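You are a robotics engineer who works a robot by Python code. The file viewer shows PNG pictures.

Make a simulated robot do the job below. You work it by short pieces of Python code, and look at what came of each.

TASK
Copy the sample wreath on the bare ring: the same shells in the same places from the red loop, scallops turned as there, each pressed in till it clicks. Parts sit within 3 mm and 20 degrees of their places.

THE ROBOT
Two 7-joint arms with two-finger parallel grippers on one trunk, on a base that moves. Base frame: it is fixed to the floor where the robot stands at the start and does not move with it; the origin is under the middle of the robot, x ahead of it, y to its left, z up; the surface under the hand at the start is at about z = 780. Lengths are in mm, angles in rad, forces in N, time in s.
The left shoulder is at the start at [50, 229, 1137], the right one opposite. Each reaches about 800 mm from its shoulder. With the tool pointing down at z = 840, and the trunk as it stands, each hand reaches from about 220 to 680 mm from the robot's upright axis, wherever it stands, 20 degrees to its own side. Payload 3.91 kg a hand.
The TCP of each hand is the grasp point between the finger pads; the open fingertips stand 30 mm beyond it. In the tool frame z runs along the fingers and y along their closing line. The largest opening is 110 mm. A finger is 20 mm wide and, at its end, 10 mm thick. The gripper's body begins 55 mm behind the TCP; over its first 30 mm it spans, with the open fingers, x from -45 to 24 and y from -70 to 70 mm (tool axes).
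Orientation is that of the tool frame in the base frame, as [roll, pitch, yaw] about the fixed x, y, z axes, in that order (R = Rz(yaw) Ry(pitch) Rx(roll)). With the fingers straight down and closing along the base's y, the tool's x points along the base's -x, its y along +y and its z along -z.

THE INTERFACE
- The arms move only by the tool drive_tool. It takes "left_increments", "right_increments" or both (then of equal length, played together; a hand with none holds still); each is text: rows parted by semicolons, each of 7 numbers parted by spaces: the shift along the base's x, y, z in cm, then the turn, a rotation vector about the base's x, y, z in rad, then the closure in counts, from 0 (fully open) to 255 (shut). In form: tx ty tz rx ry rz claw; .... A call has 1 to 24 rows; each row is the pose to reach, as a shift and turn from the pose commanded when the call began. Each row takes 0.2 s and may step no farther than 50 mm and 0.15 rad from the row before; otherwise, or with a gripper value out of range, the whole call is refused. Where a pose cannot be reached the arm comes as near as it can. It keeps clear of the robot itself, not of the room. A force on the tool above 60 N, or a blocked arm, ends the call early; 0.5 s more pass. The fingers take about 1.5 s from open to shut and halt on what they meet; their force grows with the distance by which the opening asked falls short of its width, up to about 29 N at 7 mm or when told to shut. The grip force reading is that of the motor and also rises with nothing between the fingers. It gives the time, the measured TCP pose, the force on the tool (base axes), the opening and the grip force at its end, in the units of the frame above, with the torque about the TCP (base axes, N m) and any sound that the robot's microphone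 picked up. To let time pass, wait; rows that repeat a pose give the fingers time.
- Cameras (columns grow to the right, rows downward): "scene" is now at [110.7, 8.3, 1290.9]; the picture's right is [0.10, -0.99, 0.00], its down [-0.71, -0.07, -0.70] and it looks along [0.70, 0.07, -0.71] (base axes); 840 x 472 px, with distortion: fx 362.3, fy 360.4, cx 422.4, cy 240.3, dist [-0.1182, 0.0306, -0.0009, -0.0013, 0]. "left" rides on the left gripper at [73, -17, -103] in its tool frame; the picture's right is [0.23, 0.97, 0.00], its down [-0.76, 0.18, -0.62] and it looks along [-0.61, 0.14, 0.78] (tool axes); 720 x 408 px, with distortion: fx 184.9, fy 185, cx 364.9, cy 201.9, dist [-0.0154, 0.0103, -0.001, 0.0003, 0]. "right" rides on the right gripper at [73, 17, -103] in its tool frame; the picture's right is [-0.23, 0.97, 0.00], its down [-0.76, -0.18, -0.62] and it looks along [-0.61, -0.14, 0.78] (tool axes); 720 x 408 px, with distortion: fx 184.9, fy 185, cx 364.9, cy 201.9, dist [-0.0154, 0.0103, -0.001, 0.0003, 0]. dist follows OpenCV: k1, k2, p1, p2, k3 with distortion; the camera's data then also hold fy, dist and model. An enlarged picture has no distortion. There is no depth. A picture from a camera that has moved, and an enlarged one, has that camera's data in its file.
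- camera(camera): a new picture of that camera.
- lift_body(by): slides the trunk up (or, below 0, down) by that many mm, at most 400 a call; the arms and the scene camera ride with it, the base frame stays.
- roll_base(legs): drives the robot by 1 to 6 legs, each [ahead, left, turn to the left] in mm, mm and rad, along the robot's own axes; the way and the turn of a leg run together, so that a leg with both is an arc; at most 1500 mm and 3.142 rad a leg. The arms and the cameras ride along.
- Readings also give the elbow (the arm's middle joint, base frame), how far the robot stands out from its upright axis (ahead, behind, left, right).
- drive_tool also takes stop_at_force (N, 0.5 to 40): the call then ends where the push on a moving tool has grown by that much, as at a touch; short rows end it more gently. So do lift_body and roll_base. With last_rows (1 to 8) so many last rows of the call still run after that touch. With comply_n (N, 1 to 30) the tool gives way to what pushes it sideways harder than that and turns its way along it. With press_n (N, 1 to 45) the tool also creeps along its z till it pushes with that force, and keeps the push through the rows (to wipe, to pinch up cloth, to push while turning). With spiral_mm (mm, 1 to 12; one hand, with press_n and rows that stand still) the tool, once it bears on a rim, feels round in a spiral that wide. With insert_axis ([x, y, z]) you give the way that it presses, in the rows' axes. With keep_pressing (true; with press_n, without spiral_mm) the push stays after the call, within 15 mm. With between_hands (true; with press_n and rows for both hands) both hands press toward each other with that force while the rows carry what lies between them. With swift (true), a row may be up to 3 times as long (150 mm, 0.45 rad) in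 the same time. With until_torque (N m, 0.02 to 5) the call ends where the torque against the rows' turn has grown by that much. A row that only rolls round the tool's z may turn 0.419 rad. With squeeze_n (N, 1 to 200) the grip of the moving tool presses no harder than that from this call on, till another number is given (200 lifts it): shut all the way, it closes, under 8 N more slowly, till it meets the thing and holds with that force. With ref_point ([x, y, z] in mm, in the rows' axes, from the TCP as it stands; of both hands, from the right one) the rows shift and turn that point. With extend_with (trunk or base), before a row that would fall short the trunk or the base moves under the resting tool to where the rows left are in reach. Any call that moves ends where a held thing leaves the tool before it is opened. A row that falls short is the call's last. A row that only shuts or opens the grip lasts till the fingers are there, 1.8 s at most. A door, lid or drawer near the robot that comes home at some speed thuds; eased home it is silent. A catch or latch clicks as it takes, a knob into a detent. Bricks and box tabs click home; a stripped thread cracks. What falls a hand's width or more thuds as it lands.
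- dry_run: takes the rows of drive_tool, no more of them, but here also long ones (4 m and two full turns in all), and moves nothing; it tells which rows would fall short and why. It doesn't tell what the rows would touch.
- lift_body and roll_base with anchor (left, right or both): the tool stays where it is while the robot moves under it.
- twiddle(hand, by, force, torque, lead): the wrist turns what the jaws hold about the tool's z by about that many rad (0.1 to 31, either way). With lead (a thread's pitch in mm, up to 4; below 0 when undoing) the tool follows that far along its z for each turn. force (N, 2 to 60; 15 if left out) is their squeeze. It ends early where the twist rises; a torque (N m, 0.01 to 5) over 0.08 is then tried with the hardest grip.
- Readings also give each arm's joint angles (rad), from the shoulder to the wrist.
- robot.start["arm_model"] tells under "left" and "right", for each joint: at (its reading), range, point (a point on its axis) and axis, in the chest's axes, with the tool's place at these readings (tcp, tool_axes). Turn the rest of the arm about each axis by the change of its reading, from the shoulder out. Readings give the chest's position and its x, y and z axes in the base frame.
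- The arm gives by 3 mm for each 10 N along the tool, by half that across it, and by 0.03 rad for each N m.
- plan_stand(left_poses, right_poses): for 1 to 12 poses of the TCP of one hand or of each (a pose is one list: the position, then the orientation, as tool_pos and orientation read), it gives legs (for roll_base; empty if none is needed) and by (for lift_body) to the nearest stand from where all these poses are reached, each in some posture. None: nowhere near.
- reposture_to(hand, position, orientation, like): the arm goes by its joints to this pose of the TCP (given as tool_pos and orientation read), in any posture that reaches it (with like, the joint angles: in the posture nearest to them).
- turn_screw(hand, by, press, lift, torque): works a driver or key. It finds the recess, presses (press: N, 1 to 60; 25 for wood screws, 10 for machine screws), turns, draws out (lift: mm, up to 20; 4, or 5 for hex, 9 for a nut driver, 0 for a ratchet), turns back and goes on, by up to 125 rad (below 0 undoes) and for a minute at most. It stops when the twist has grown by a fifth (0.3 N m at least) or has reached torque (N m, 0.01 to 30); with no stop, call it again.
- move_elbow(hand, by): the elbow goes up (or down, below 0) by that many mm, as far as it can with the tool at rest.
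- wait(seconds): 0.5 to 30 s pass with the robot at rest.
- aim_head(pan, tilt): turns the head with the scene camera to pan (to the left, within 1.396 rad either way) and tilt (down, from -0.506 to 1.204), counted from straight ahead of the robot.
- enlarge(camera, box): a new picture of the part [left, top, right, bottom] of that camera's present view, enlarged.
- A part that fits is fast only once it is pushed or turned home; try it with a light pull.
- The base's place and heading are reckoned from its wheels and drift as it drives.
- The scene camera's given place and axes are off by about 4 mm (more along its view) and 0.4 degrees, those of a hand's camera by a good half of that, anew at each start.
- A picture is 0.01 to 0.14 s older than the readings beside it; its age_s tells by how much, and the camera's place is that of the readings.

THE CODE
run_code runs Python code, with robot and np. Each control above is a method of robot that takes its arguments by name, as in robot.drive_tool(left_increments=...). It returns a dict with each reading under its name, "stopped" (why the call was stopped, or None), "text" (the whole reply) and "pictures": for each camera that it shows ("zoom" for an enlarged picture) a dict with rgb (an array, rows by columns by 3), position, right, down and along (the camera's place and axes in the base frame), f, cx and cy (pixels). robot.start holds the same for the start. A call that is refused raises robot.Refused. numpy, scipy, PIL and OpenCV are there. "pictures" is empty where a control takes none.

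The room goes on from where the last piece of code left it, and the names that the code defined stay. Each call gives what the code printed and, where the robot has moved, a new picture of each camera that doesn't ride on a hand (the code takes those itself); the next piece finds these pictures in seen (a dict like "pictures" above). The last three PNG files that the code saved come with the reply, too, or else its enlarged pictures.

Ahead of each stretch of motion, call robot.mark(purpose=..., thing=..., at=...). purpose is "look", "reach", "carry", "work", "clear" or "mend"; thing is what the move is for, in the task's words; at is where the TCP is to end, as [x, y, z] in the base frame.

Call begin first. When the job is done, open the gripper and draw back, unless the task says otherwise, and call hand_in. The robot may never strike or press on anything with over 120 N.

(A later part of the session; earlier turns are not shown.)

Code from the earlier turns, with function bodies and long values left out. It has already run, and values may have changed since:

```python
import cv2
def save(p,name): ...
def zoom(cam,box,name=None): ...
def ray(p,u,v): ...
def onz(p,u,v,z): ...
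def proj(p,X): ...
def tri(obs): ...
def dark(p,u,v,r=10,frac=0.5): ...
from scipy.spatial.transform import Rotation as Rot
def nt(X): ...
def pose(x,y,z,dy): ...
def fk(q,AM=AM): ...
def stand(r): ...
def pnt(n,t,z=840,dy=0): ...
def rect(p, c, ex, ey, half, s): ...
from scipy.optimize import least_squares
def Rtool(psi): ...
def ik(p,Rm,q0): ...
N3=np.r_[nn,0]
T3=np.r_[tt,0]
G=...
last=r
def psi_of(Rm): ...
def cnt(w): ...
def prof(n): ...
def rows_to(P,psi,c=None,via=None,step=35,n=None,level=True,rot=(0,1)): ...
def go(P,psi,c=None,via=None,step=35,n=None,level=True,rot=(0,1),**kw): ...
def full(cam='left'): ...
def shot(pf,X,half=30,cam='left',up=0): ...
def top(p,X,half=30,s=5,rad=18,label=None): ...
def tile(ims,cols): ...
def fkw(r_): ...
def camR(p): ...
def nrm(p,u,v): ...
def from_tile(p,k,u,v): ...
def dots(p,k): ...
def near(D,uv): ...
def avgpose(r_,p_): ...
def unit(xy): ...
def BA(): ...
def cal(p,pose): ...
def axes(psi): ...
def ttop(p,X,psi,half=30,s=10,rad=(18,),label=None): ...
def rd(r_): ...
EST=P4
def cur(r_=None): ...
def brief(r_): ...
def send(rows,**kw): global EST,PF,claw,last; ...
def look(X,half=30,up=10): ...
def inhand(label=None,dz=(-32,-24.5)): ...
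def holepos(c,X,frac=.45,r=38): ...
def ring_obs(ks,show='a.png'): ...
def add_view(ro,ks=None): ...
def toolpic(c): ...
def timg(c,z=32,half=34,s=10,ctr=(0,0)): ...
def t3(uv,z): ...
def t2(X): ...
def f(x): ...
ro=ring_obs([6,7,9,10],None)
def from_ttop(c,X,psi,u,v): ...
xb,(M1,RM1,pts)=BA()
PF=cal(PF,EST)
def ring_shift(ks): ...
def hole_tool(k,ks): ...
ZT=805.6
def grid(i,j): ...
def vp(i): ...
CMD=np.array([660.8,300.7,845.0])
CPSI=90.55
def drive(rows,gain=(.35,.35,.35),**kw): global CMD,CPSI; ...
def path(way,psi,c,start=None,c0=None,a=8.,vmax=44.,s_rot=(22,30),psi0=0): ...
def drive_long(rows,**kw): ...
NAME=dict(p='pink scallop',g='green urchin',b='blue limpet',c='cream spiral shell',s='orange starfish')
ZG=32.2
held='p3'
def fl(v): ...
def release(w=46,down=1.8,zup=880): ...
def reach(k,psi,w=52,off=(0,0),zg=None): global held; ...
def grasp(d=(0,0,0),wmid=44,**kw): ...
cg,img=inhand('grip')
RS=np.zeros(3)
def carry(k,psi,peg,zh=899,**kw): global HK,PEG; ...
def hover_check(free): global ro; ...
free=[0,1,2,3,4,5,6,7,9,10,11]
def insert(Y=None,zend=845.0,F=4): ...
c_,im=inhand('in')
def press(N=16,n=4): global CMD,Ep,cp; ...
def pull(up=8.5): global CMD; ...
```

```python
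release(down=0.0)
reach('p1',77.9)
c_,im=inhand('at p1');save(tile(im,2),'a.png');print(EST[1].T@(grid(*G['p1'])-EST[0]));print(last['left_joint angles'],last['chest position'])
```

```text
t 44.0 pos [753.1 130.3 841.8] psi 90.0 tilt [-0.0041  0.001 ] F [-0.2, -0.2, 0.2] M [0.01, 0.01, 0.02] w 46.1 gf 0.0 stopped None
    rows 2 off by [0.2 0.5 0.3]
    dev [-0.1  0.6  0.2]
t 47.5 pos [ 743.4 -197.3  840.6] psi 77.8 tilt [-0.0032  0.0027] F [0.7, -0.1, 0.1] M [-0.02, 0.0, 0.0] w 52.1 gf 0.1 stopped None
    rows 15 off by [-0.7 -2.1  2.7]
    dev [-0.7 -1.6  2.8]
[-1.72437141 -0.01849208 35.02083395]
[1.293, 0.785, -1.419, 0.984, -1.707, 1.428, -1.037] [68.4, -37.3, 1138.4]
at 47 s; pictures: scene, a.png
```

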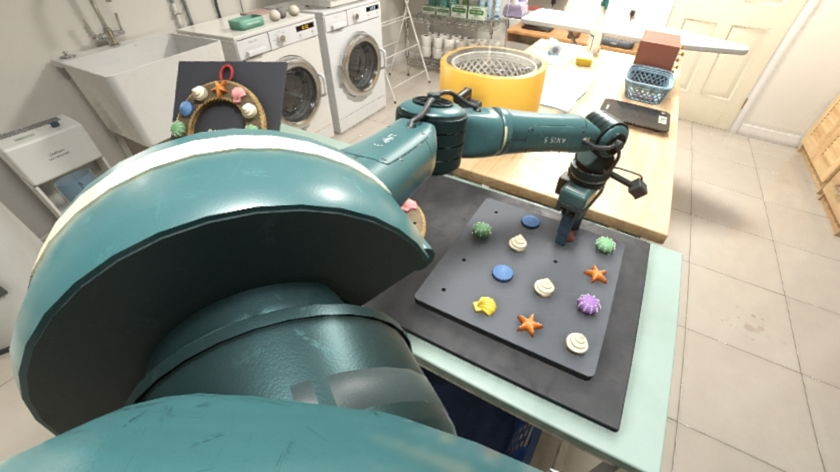

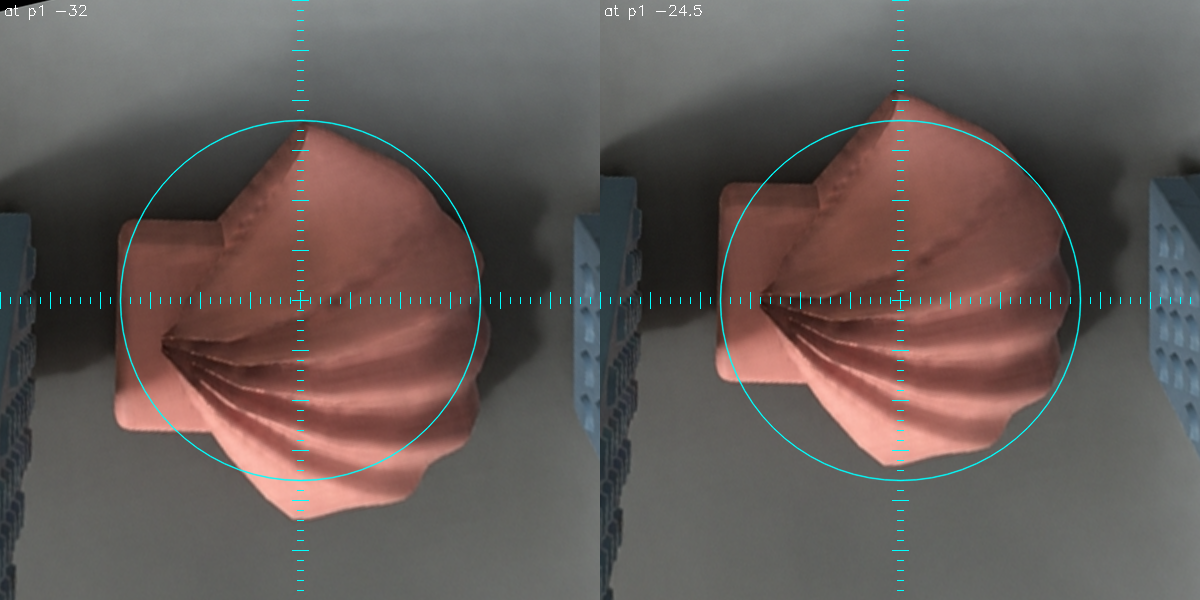

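```python
def grip(g=0.45,**kw):
    global cg,img
    d=(grid(*G[held])+[0,0,ZG]-EST[0])*g
    grasp(d,**kw);t=EST[1].T@(grid(*G[held])-EST[0]);print('tray hole in tool',np.round(t,1))
    cg,img=inhand('grip');save(tile(img,2),'a.png');return t
tg_=grip()
```

```text
t 48.6 pos [ 744.5 -197.   838.7] psi 77.8 tilt [-0.0031  0.002 ] F [0.4, -0.6, -0.7] M [0.02, -0.02, 0.0] w 35.4 gf 29.1 stopped None
    rows 3 off by [ 0.7 -0.4 -0.7]
    dev [ 0.3 -1.4  1.1]
tray hole in tool [-0.9  0.8 33.1]
at 49 s; pictures: scene, a.png
```

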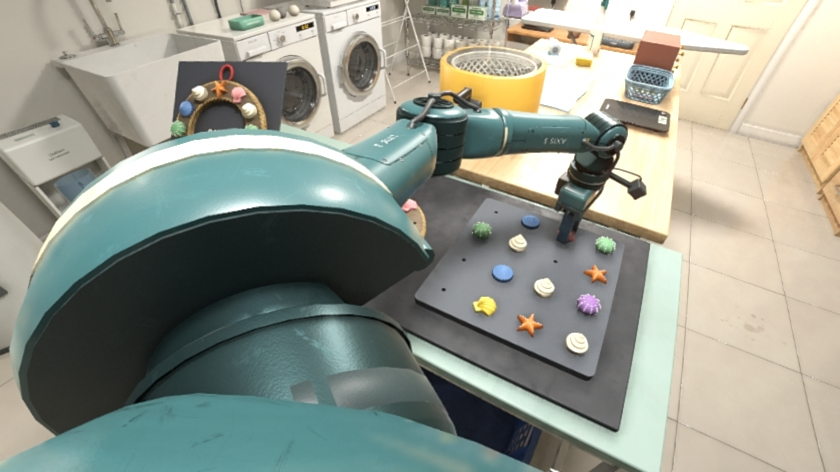

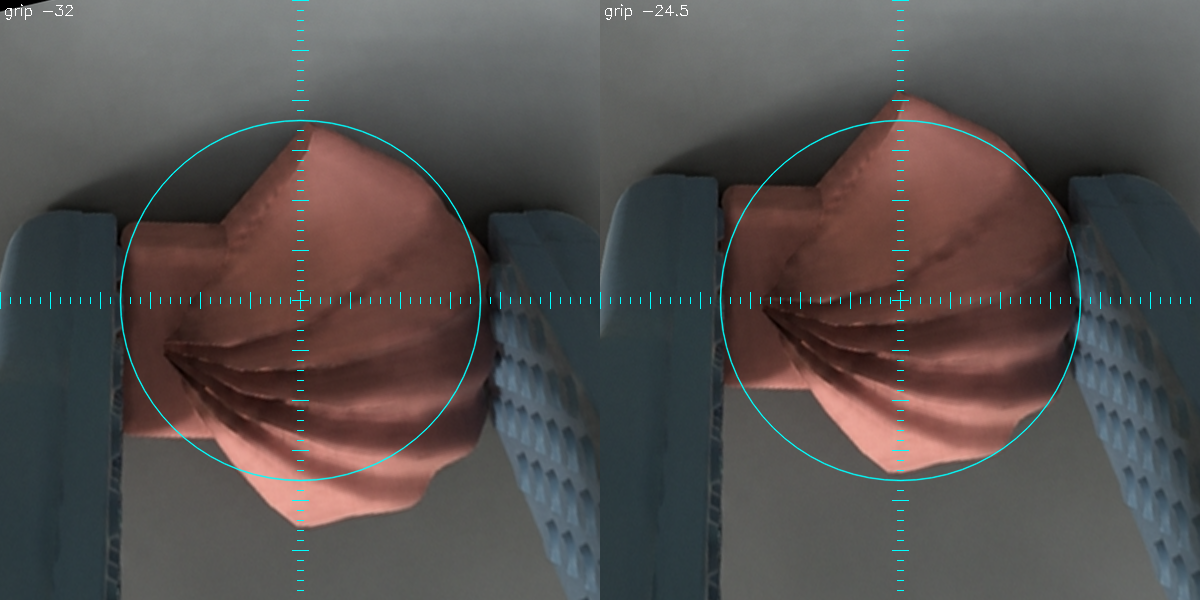

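```python
carry(4,270.6,(-1.0,0))
free=[0,2,3,4,5,6,7,9,10,11]
hover_check(free);save(PF,'c.png');print(last['left_joint angles'],last['chest position'])
```

```text
t 51.8 pos [688.9 -58.7 899.8] psi 164.1 tilt [-0.0024  0.0031] F [0.5, 0.5, -0.6] M [0.02, 0.0, -0.02] w 35.4 gf 28.8 stopped None
    rows 13 off by [-1.  2.  0.]
    dev [-0.8  1.1  0.8]
t 54.9 pos [611.7 135.9 899.1] psi 270.3 tilt [-0.0008 -0.0036] F [-0.2, 0.5, 0.5] M [0.0, 0.01, -0.03] w 35.4 gf 28.9 stopped None
    rows 14 off by [ 0.5  0.3 -0.6]
    dev [-0.3  1.4  0.1]
0 dn,dt [-1.45 -0.  ]
2 dn,dt [-1.54  0.85]
3 dn,dt [-1.19  0.79]
4 dn,dt [-0.44  0.58]
5 dn,dt [-0.36  0.17]
6 dn,dt [-0.62 -0.01]
11 dn,dt [-1.53  5.9 ]
[1.215, 2.005, -1.506, 2.065, -1.559, 1.269, 2.192] [68.7, -36.7, 1136.1]
at 55 s; pictures: scene, b.png, a.png, c.png
```

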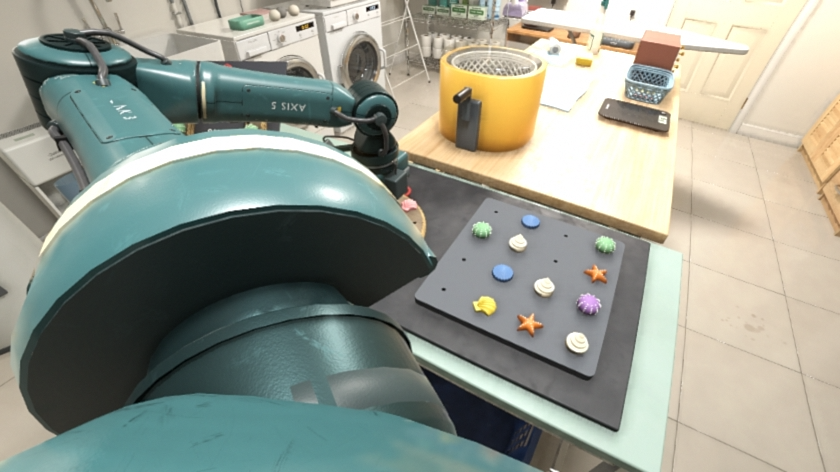

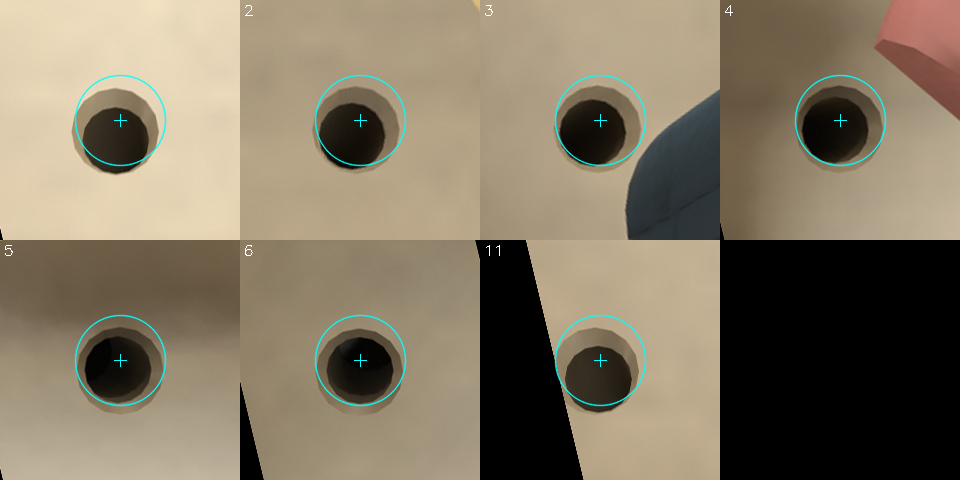

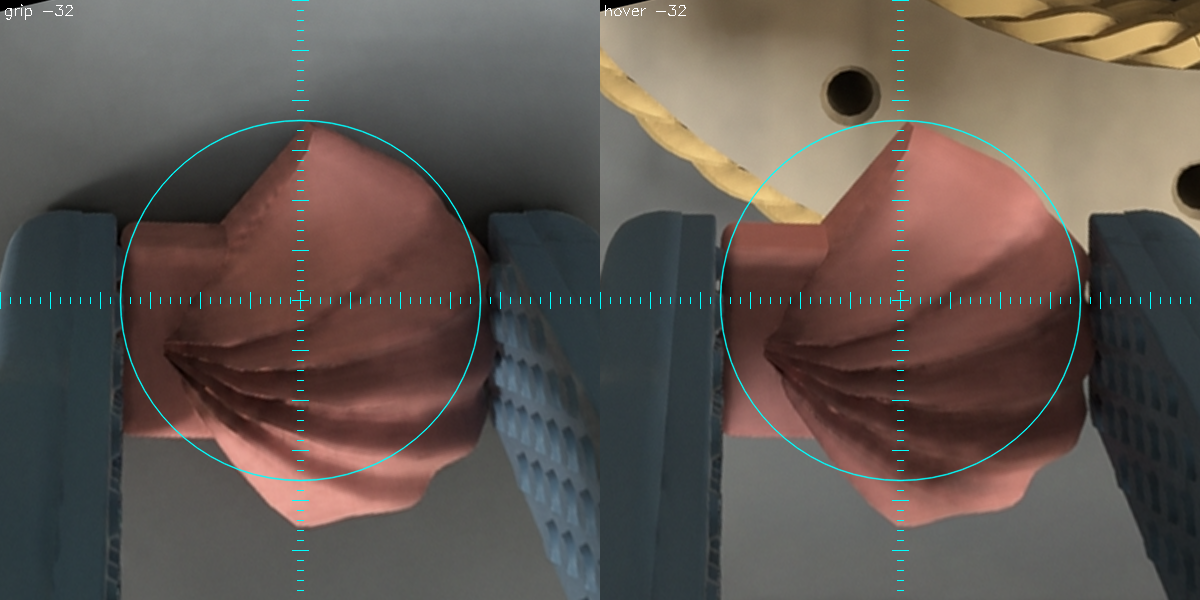

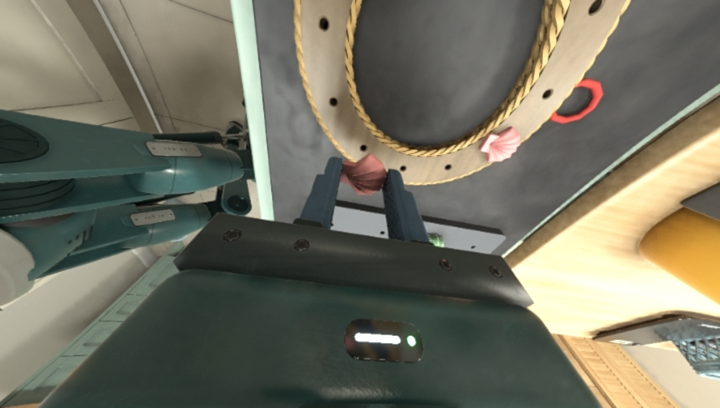

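```python
from scipy.ndimage import map_coordinates
def holepos(c,X,frac=None,r=None):
    g=np.log(cv2.GaussianBlur(rect(c,X,-T3,N3,12,10).astype(np.float32).mean(2),(0,0),1.2)+25)
    an=np.linspace(0,2*np.pi,48,endpoint=False)
    def sc(U,V):
        f=lambda R: map_coordinates(g,[V[...,None]+R*np.sin(an),U[...,None]+R*np.cos(an)],order=1)
        return np.clip(f(35.5)-f(30.5),-.3,.6).mean(-1)
    U,V=np.meshgrid(np.arange(60,181,1.),np.arange(60,181,1.));s=sc(U,V);i=np.unravel_index(s.argmax(),s.shape)
    m=(s>s.max()*.93)&(np.hypot(U-U[i],V-V[i])<6)
    return X-T3*(U[m].mean()-120)/10+N3*(120-V[m].mean())/10
for k in range(12): pts['r%d'%k][2]=810.5
ro=ring_obs([0,2,3,4,5,6],None)
def seat(zend=845.0,up=10):
    r_=insert(zend=zend)
    c_,im=inhand('in');save(tile([img[0],im[0]],2),'b.png')
    if EST[0][2]<zend+2.5 and abs(r_['left_wrist_force'][2])<8:
        if press(): pull(up)
seat(846)
```

```text
0 dn,dt [-1.41  0.53]
2 dn,dt [-1.19  0.59]
3 dn,dt [-0.99  0.49]
4 dn,dt [-0.93  0.25]
5 dn,dt [-1.    0.15]
6 dn,dt [-1.11  0.07]
t 58.2 pos [610.9 134.7 846. ] psi 270.2 tilt [-0.0006 -0.0036] F [0.2, 0.1, 0.6] M [-0.01, -0.01, -0.01] w 35.4 gf 29.0 stopped None
    rows 14 off by [-0.2 -1.2 -0.1]
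    dev [-0.4 -0.3  0. ]
    to target [-0.4 -0.3]
t 59.2 pos [611.3 134.2 842.6] psi 270.2 tilt [ 0.0043 -0.0055] F [0.3, 0.1, 16.7] M [0.01, 0.06, 0.0] w 35.4 gf 29.1 stopped None
  > heard: snap
    rows 4 off by [ 0.4 -0.5 -3.4]
t 60.2 pos [611.2 136.1 845.2] psi 270.2 tilt [-0.002  -0.0061] F [0.2, 0.0, -2.7] M [-0.11, 0.05, -0.07] w 35.4 gf 29.0 stopped None
    rows 3 off by [-0.1  1.9 -7.4]
rose [-0.1  1.9  2.6]
at 60 s; pictures: scene, b.png, a.png
```

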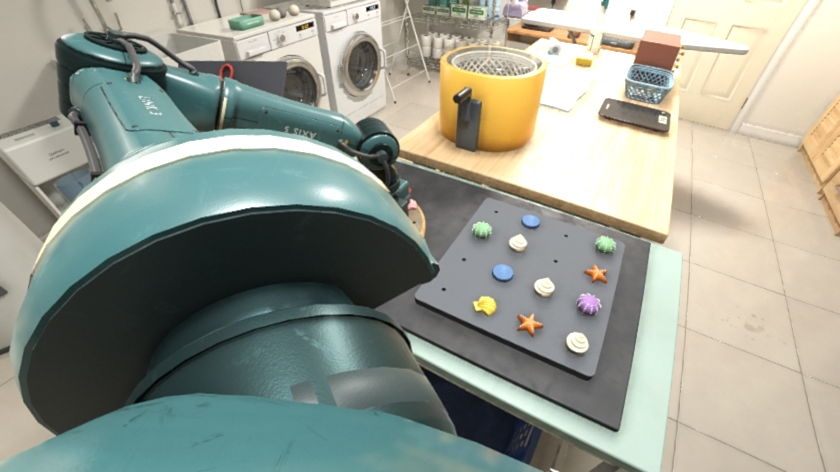

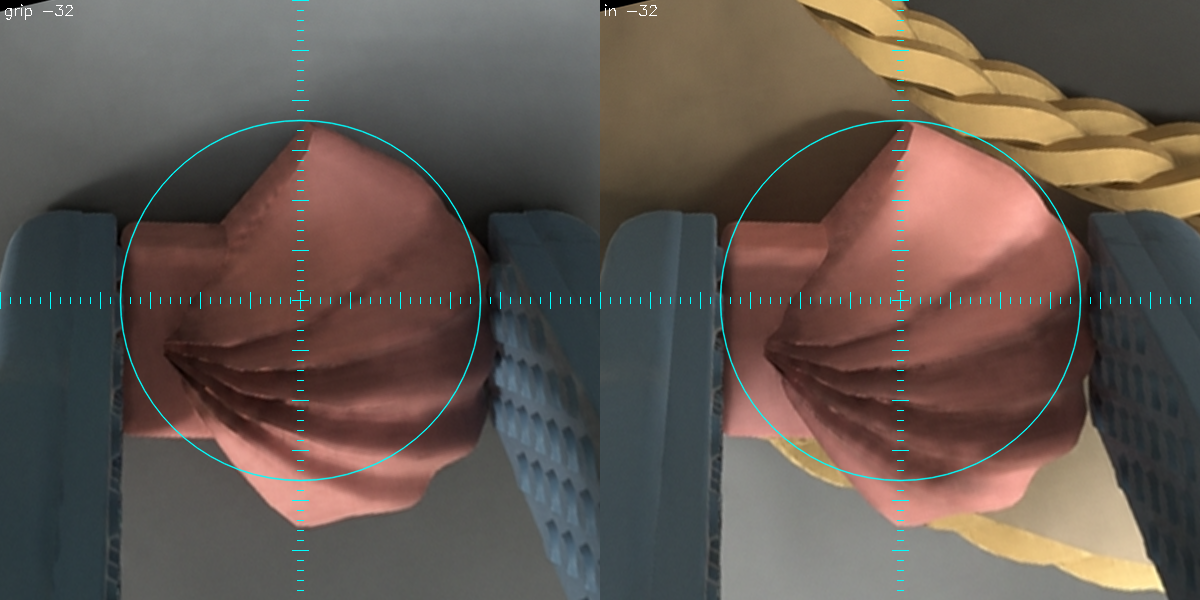

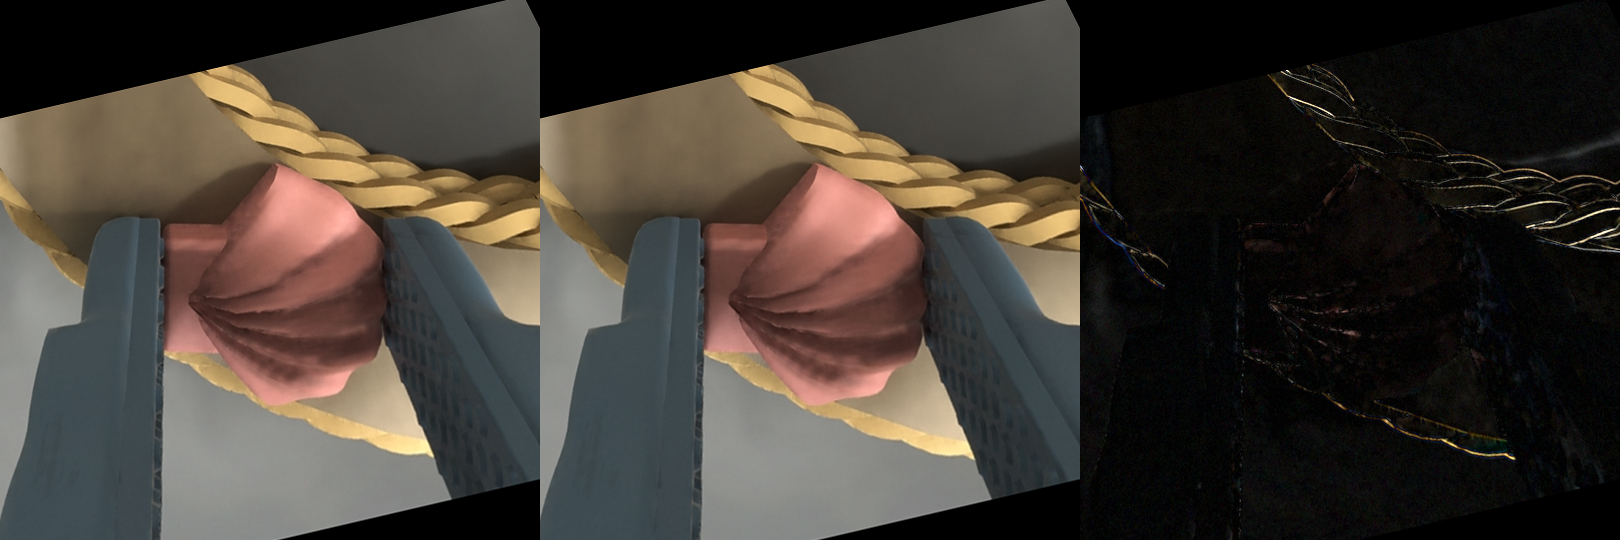

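```python
release(down=3.0)
reach('g1',200,w=54)
print(EST[1].T@(grid(*G[held])-EST[0]))
c_,im=inhand('at g1',dz=(-(EST[0][2]-ZT),-(EST[0][2]-ZT-18)));save(tile(im,2),'a.png');save(PF,'b.png');print(last['left_joint angles'],last['chest position'])
```

```text
t 60.9 pos [611.5 135.3 842.9] psi 270.5 tilt [-0.002  -0.0023] F [0.7, 0.0, -0.2] M [0.01, -0.02, -0.01] w 46.0 gf 0.0 stopped None
    rows 2 off by [ 0.3 -0.8  0.7]
    dev [0.3 0.4 0.2]
t 64.1 pos [708.6 -27.5 839. ] psi 199.9 tilt [-0.005   0.0017] F [0.0, 0.7, 0.2] M [0.03, 0.01, 0.01] w 52.4 gf 0.0 stopped None
    rows 14 off by [-1.8  0.9  1.1]
    dev [-1.5  1.2  1.2]
[ 1.58460764  1.39329839 33.38073162]
[1.166, 1.344, -1.424, 1.557, -1.655, 1.325, 1.117] [68.5, -36.6, 1136.6]
at 64 s; pictures: scene, a.png, b.png
```

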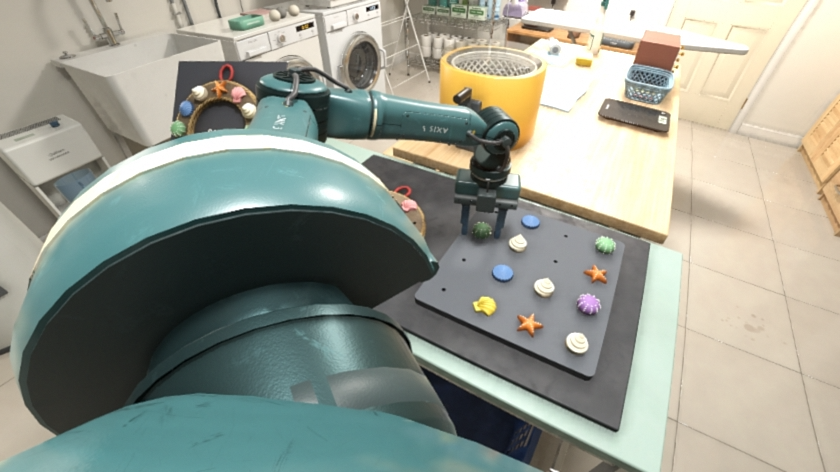

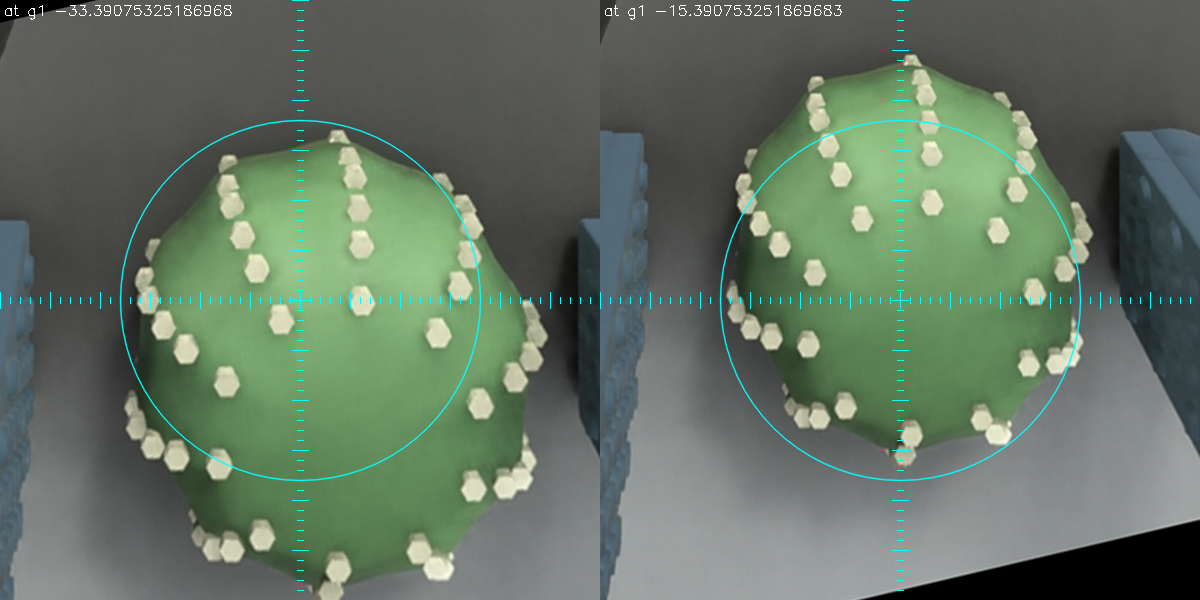

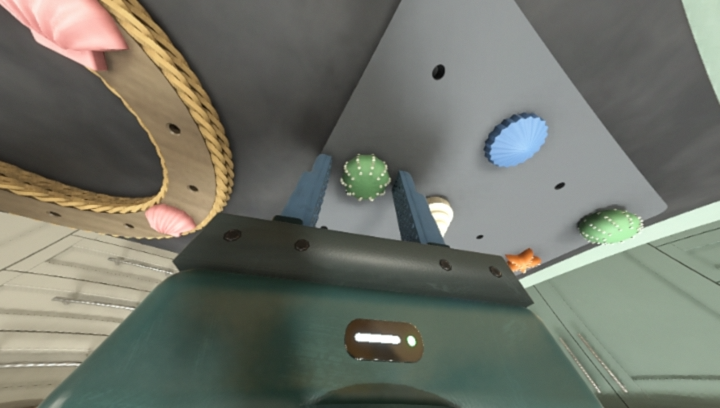

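```python
tg_=grip()
def show(hs,zb,name='a.png',rad=(18,)):
    c=look(EST[0]+EST[1][:,2]*zb,35,up=25);ims=[]
    for h in hs:
        im=ttop(c,EST[0]+EST[1][:,2]*(zb-h),psi_of(EST[1]),label='base+%g'%h,rad=rad);ims.append(im)
    save(tile(ims,2),name)
show((0,23.6),tg_[2],rad=(11,18))
```

```text
t 65.2 pos [710.6 -29.8 838.2] psi 199.9 tilt [-0.005   0.0016] F [0.4, 0.5, -0.4] M [0.03, 0.03, -0.01] w 34.4 gf 29.2 stopped None
    rows 3 off by [ 1.3 -1.7 -0.3]
    dev [ 0.4 -0.9  0.5]
tray hole in tool [-0.3 -1.  32.6]
at 65 s; pictures: scene, a.png
```

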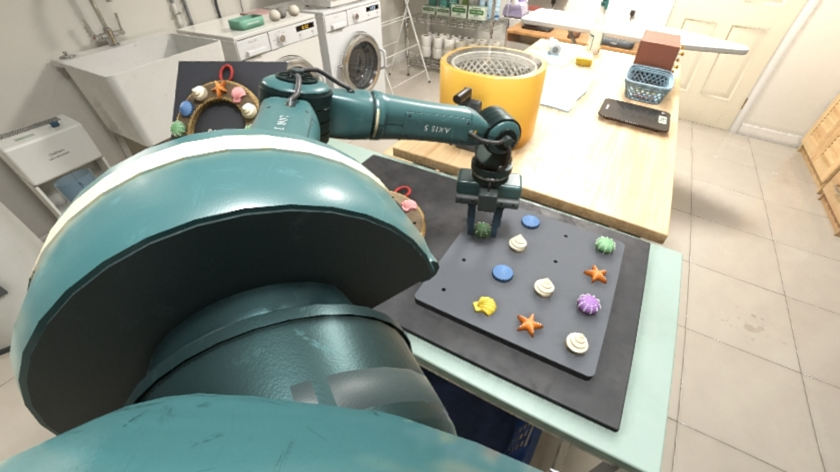

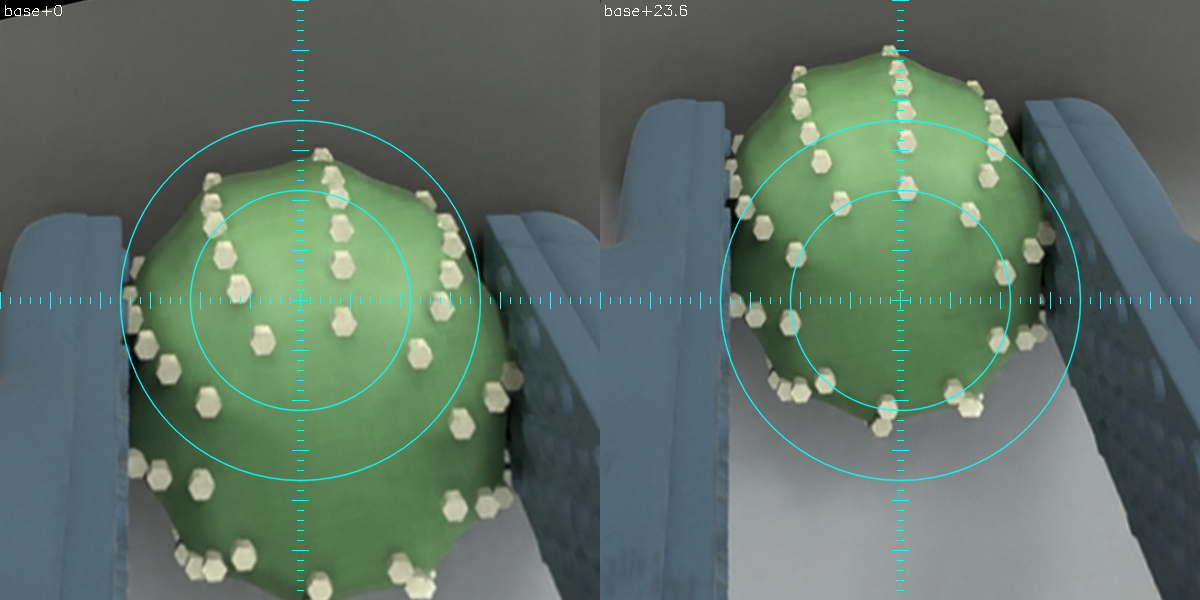

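```python
carry(3,188,(-0.1,-0.1))
free=[0,2,3,5,6,7,9,10,11]
hover_check(free);save(PF,'c.png')
```

```text
t 67.9 pos [655.3 106.7 898.4] psi 187.9 tilt [-0.0011  0.0041] F [-0.4, 0.3, 0.6] M [0.02, 0.05, 0.0] w 34.4 gf 29.2 stopped None
    rows 11 off by [-0.9  0.8 -0.9]
    dev [-0.7  0.2 -0.6]
2 dn,dt [-0.64  1.36]
3 dn,dt [-0.8   1.38]
5 dn,dt [-0.91  1.56]
6 dn,dt [-1.05  1.75]
7 dn,dt [-1.15  2.02]
9 dn,dt [-0.9   2.55]
at 68 s; pictures: scene, b.png, a.png, c.png
```

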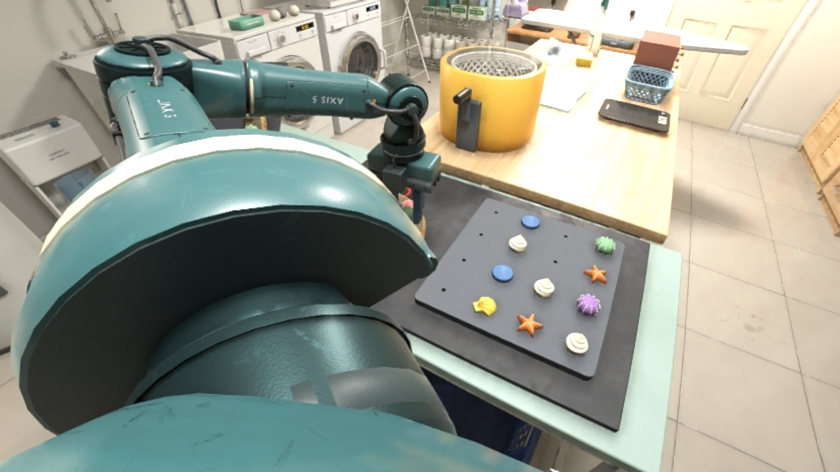

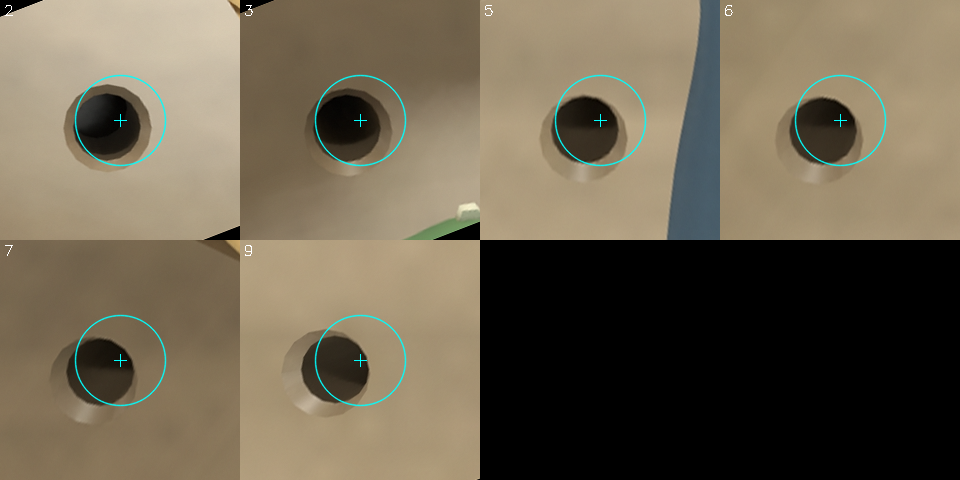

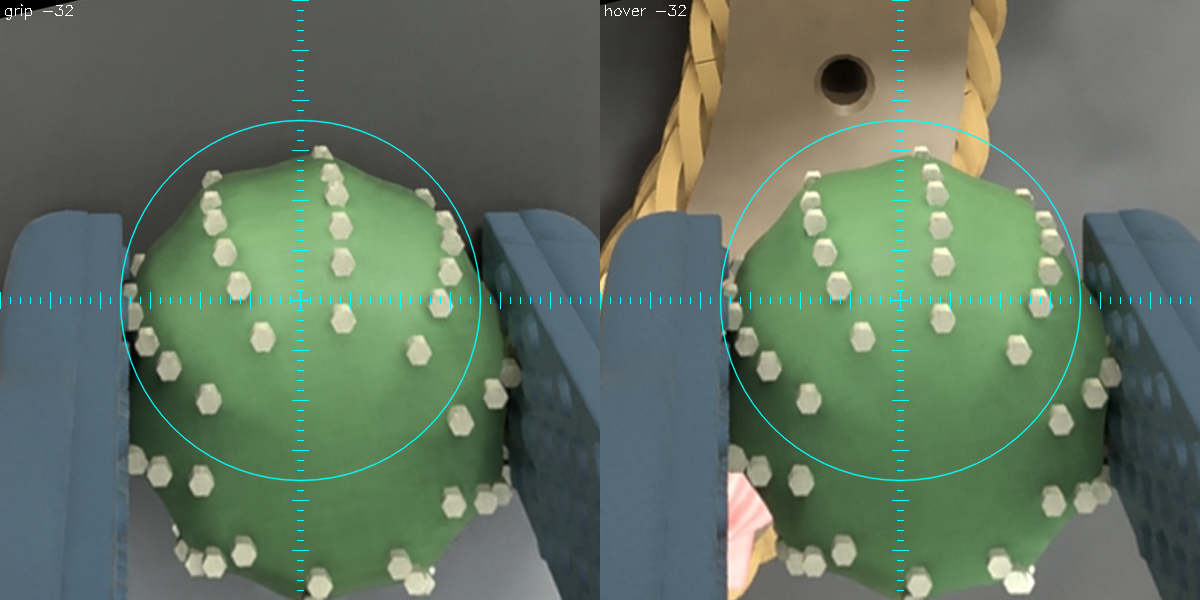

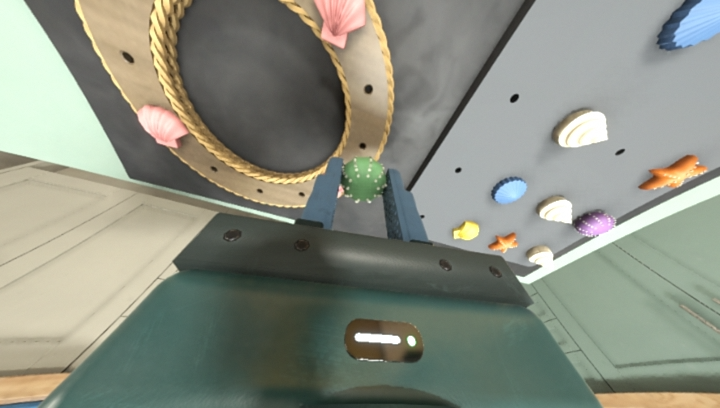

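```python
def refit(ks):
    c0=np.mean([pts['r%d'%k] for k in range(12)],0)
    def P(x,k): return c0+x[:3]+Rot.from_rotvec([0,0,x[3]]).apply(pts['r%d'%k]-c0)
    def f(x):
        res=[[x[0]/5,x[1]/5,x[2]/.6,x[3]/.02]]
        for k in ks:
            c,Y=ro[k];d=Y-c['position'];d/=np.linalg.norm(d);e=P(x,k)-Y;res.append((e-d*(d@e))/(.08 if k==HK else .2))
        return np.concatenate(res)
    s=least_squares(f,np.zeros(4),loss='soft_l1');print('ring moved',np.round(s.x,4),'cost',round(s.cost,1))
    new={k:P(s.x,k) for k in range(12)};ro[HK]=(ro[HK][0] if HK in ro else None,new[HK])
    for k in range(12): pts['r%d'%k]=np.r_[new[k][:2],810.5]
refit([2,3,5,6,7,9])
seat(845.5,up=9.5)
```

```text
ring moved [-0.0562  1.562   0.7404 -0.0001] cost 2.0
t 71.0 pos [656.4 108.  846.6] psi 187.8 tilt [-0.0029  0.0033] F [-0.9, -0.1, 0.3] M [0.0, 0.01, 0.0] w 34.4 gf 29.1 stopped None
    rows 14 off by [ 1.  -0.2  1.5]
    dev [ 0.5 -0.1  1.1]
    to target [ 0.5 -0.1]
t 72.0 pos [656.  107.4 844.1] psi 187.9 tilt [0.     0.0026] F [-2.1, 2.7, 17.8] M [0.02, 0.11, -0.01] w 34.4 gf 29.0 stopped None
  > heard: snap
    rows 4 off by [-0.5 -0.6 -2.6]
t 73.0 pos [656.4 108.4 845. ] psi 187.9 tilt [-0.0044 -0.0026] F [0.6, 0.7, -2.5] M [-0.21, 0.06, 0.0] w 34.4 gf 29.1 stopped None
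    rows 3 off by [ 0.5  0.9 -8.6]
rose [0.5 0.9 0.9]
at 73 s; pictures: scene, b.png, a.png
```

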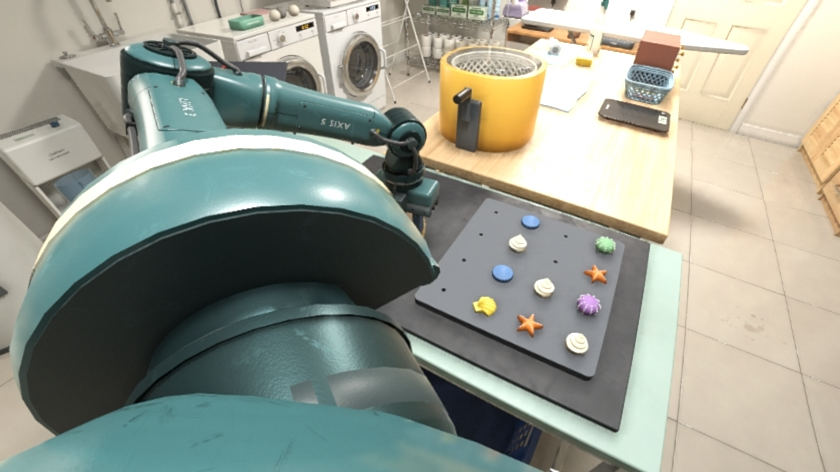

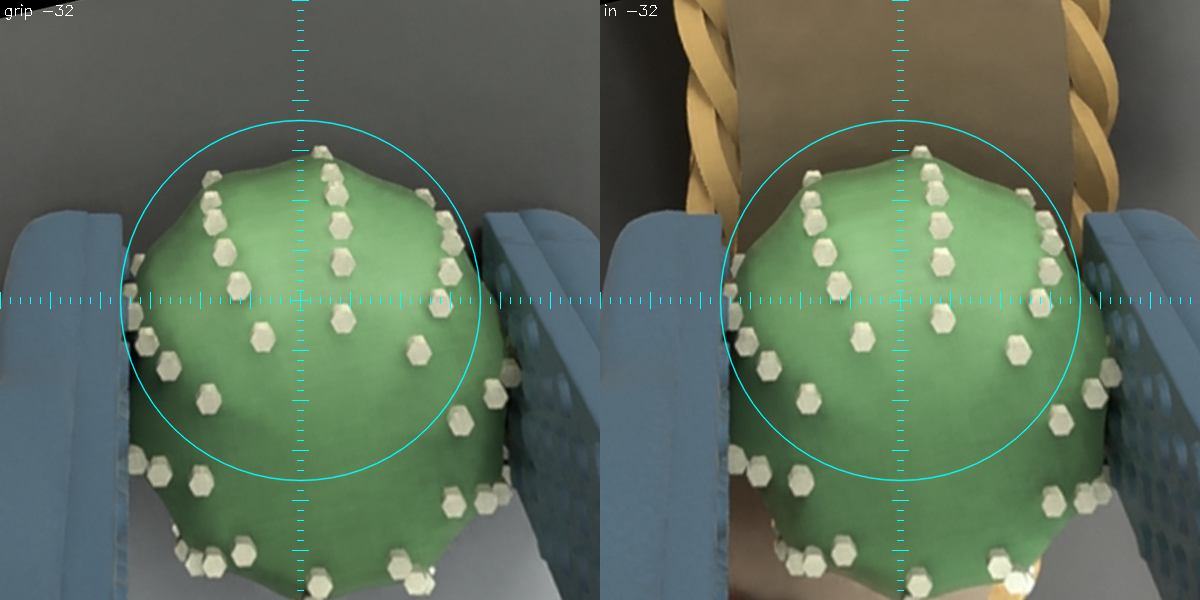

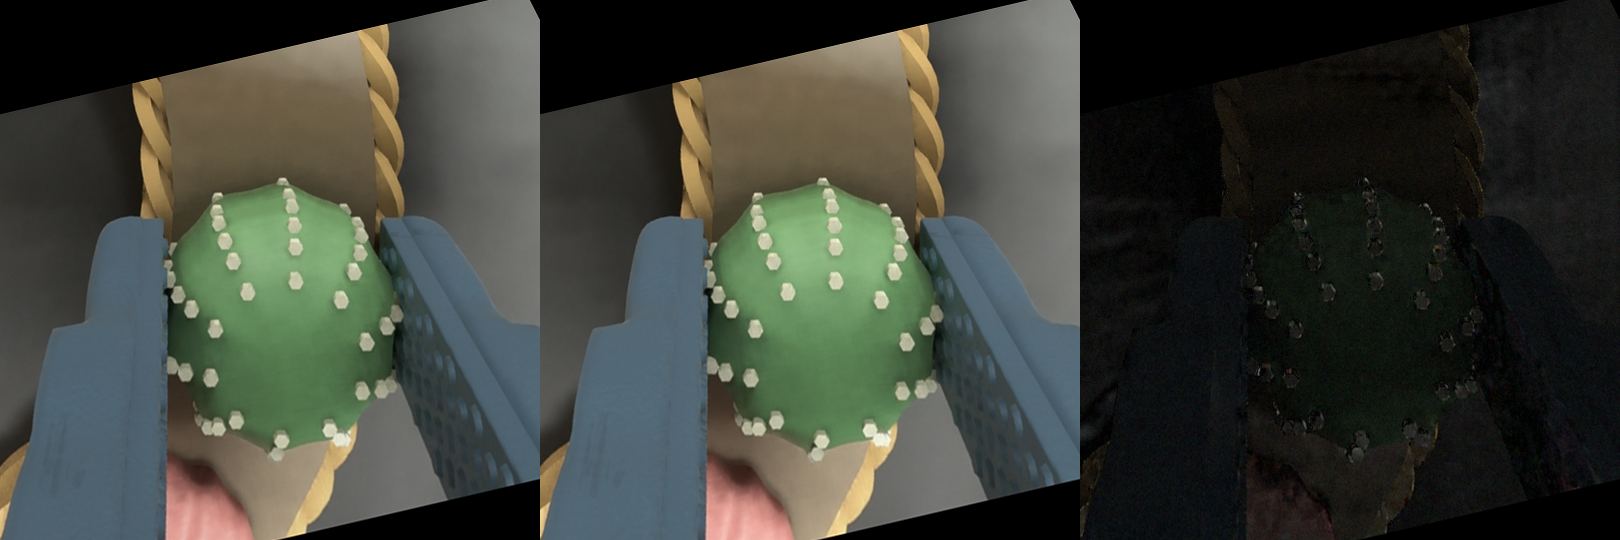

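```python
def fetch(k,psi,hs,w=52,rad=(18,)):
    global tg_
    rise=max(0,EST[0][2]-Ep[0][2])+max(0,CMD[2]-EST[0][2])
    release(down=rise)
    r_=reach(k,psi,w=w);t=EST[1].T@(grid(*G[held])-EST[0]);print('before',np.round(t,1),last['left_joint angles'])
    if r_['stopped'] is None and np.abs(t[:2]).max()<4 and 30<t[2]<37:
        tg_=grip(0.35);show(hs,tg_[2],rad=rad)
    else: show(hs,t[2],rad=rad)
fetch('g2',178,(0,23.6),rad=(11,18))
```

```text
t 73.7 pos [656.8 108.7 845.5] psi 187.9 tilt [-0.0031 -0.0037] F [0.1, -0.5, 0.0] M [-0.01, 0.0, 0.0] w 46.2 gf 0.0 stopped None
    rows 2 off by [0.3 0.3 1.9]
    dev [0.7 0.7 1.4]
t 77.3 pos [ 722.  -267.   838.4] psi 178.1 tilt [ 0.001  -0.0014] F [-1.3, -0.3, -0.2] M [-0.03, -0.02, 0.02] w 52.2 gf 0.1 stopped None
    rows 16 off by [-1.5  0.3 -0.1]
    dev [-0.9  0.8  0.6]
before [ 1.1  0.5 32.8] [1.3, 0.571, -1.374, 0.805, -1.768, 1.447, 0.744]
t 78.9 pos [ 722.3 -267.9  837.3] psi 177.8 tilt [ 0.001  -0.0007] F [-0.2, -0.1, 0.1] M [0.02, 0.0, 0.04] w 34.2 gf 29.1 stopped None
    rows 3 off by [ 0.  -0.6 -0.9]
    dev [-0.6 -0.  -0.5]
tray hole in tool [ 0.5 -0.2 31.7]
at 79 s; pictures: scene, a.png
```

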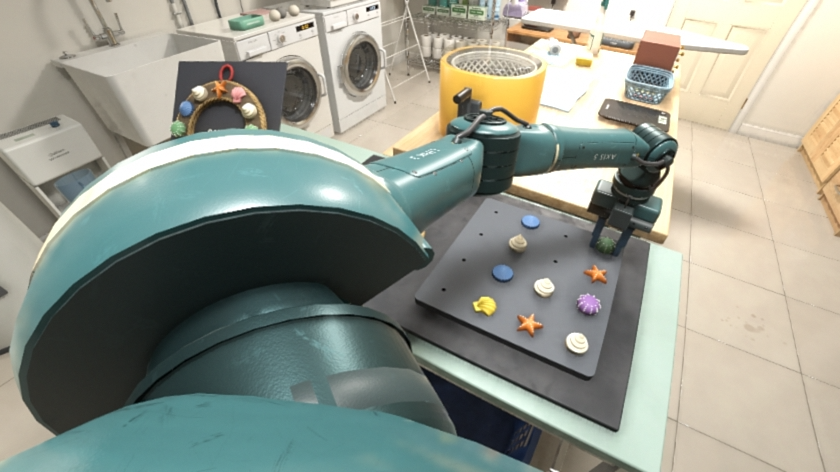

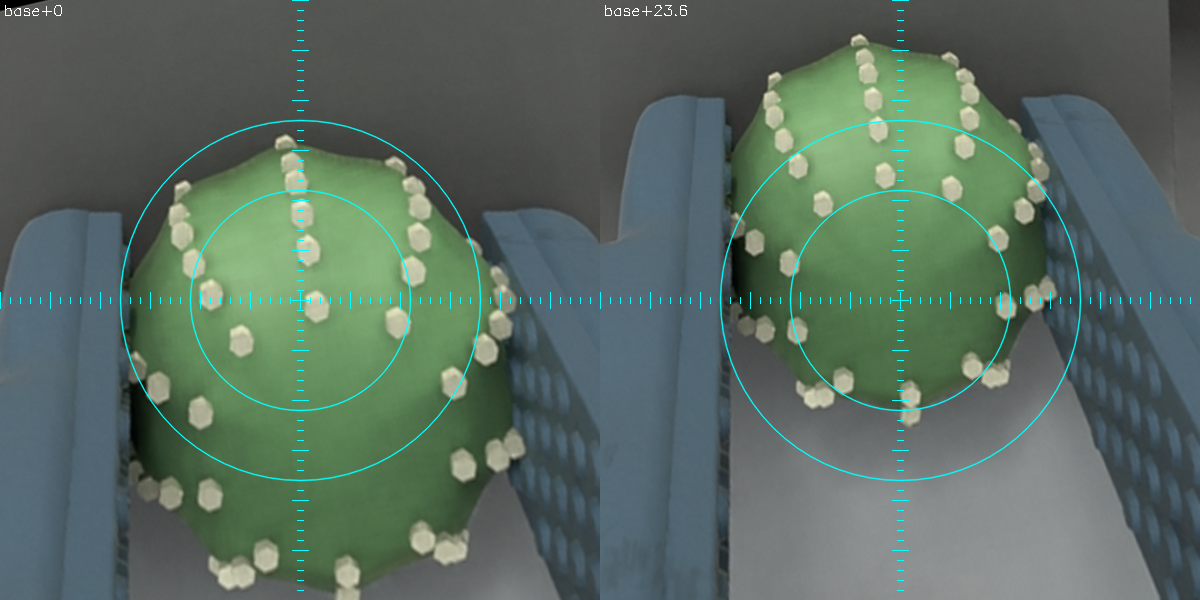

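```python
carry(9,172,(0.95,-0.1))
free=[0,2,5,6,7,9,10,11]
hover_check(free);save(PF,'c.png')
```

```text
t 83.4 pos [713.3 301.4 898. ] psi 172.0 tilt [-0.0011 -0.0003] F [-0.8, -0.6, -1.0] M [0.0, -0.02, 0.02] w 34.2 gf 29.1 stopped None
    rows 21 off by [ 2.4  1.3 -0.7]
    dev [ 2.   1.2 -1. ]
0 dn,dt [0.69 0.21]
2 dn,dt [0.63 0.2 ]
5 dn,dt [0.75 0.45]
6 dn,dt [0.8  0.45]
7 dn,dt [5.13 3.2 ]
9 dn,dt [0.56 0.35]
10 dn,dt [0.61 0.33]
11 dn,dt [0.63 0.25]
at 83 s; pictures: scene, b.png, a.png, c.png
```

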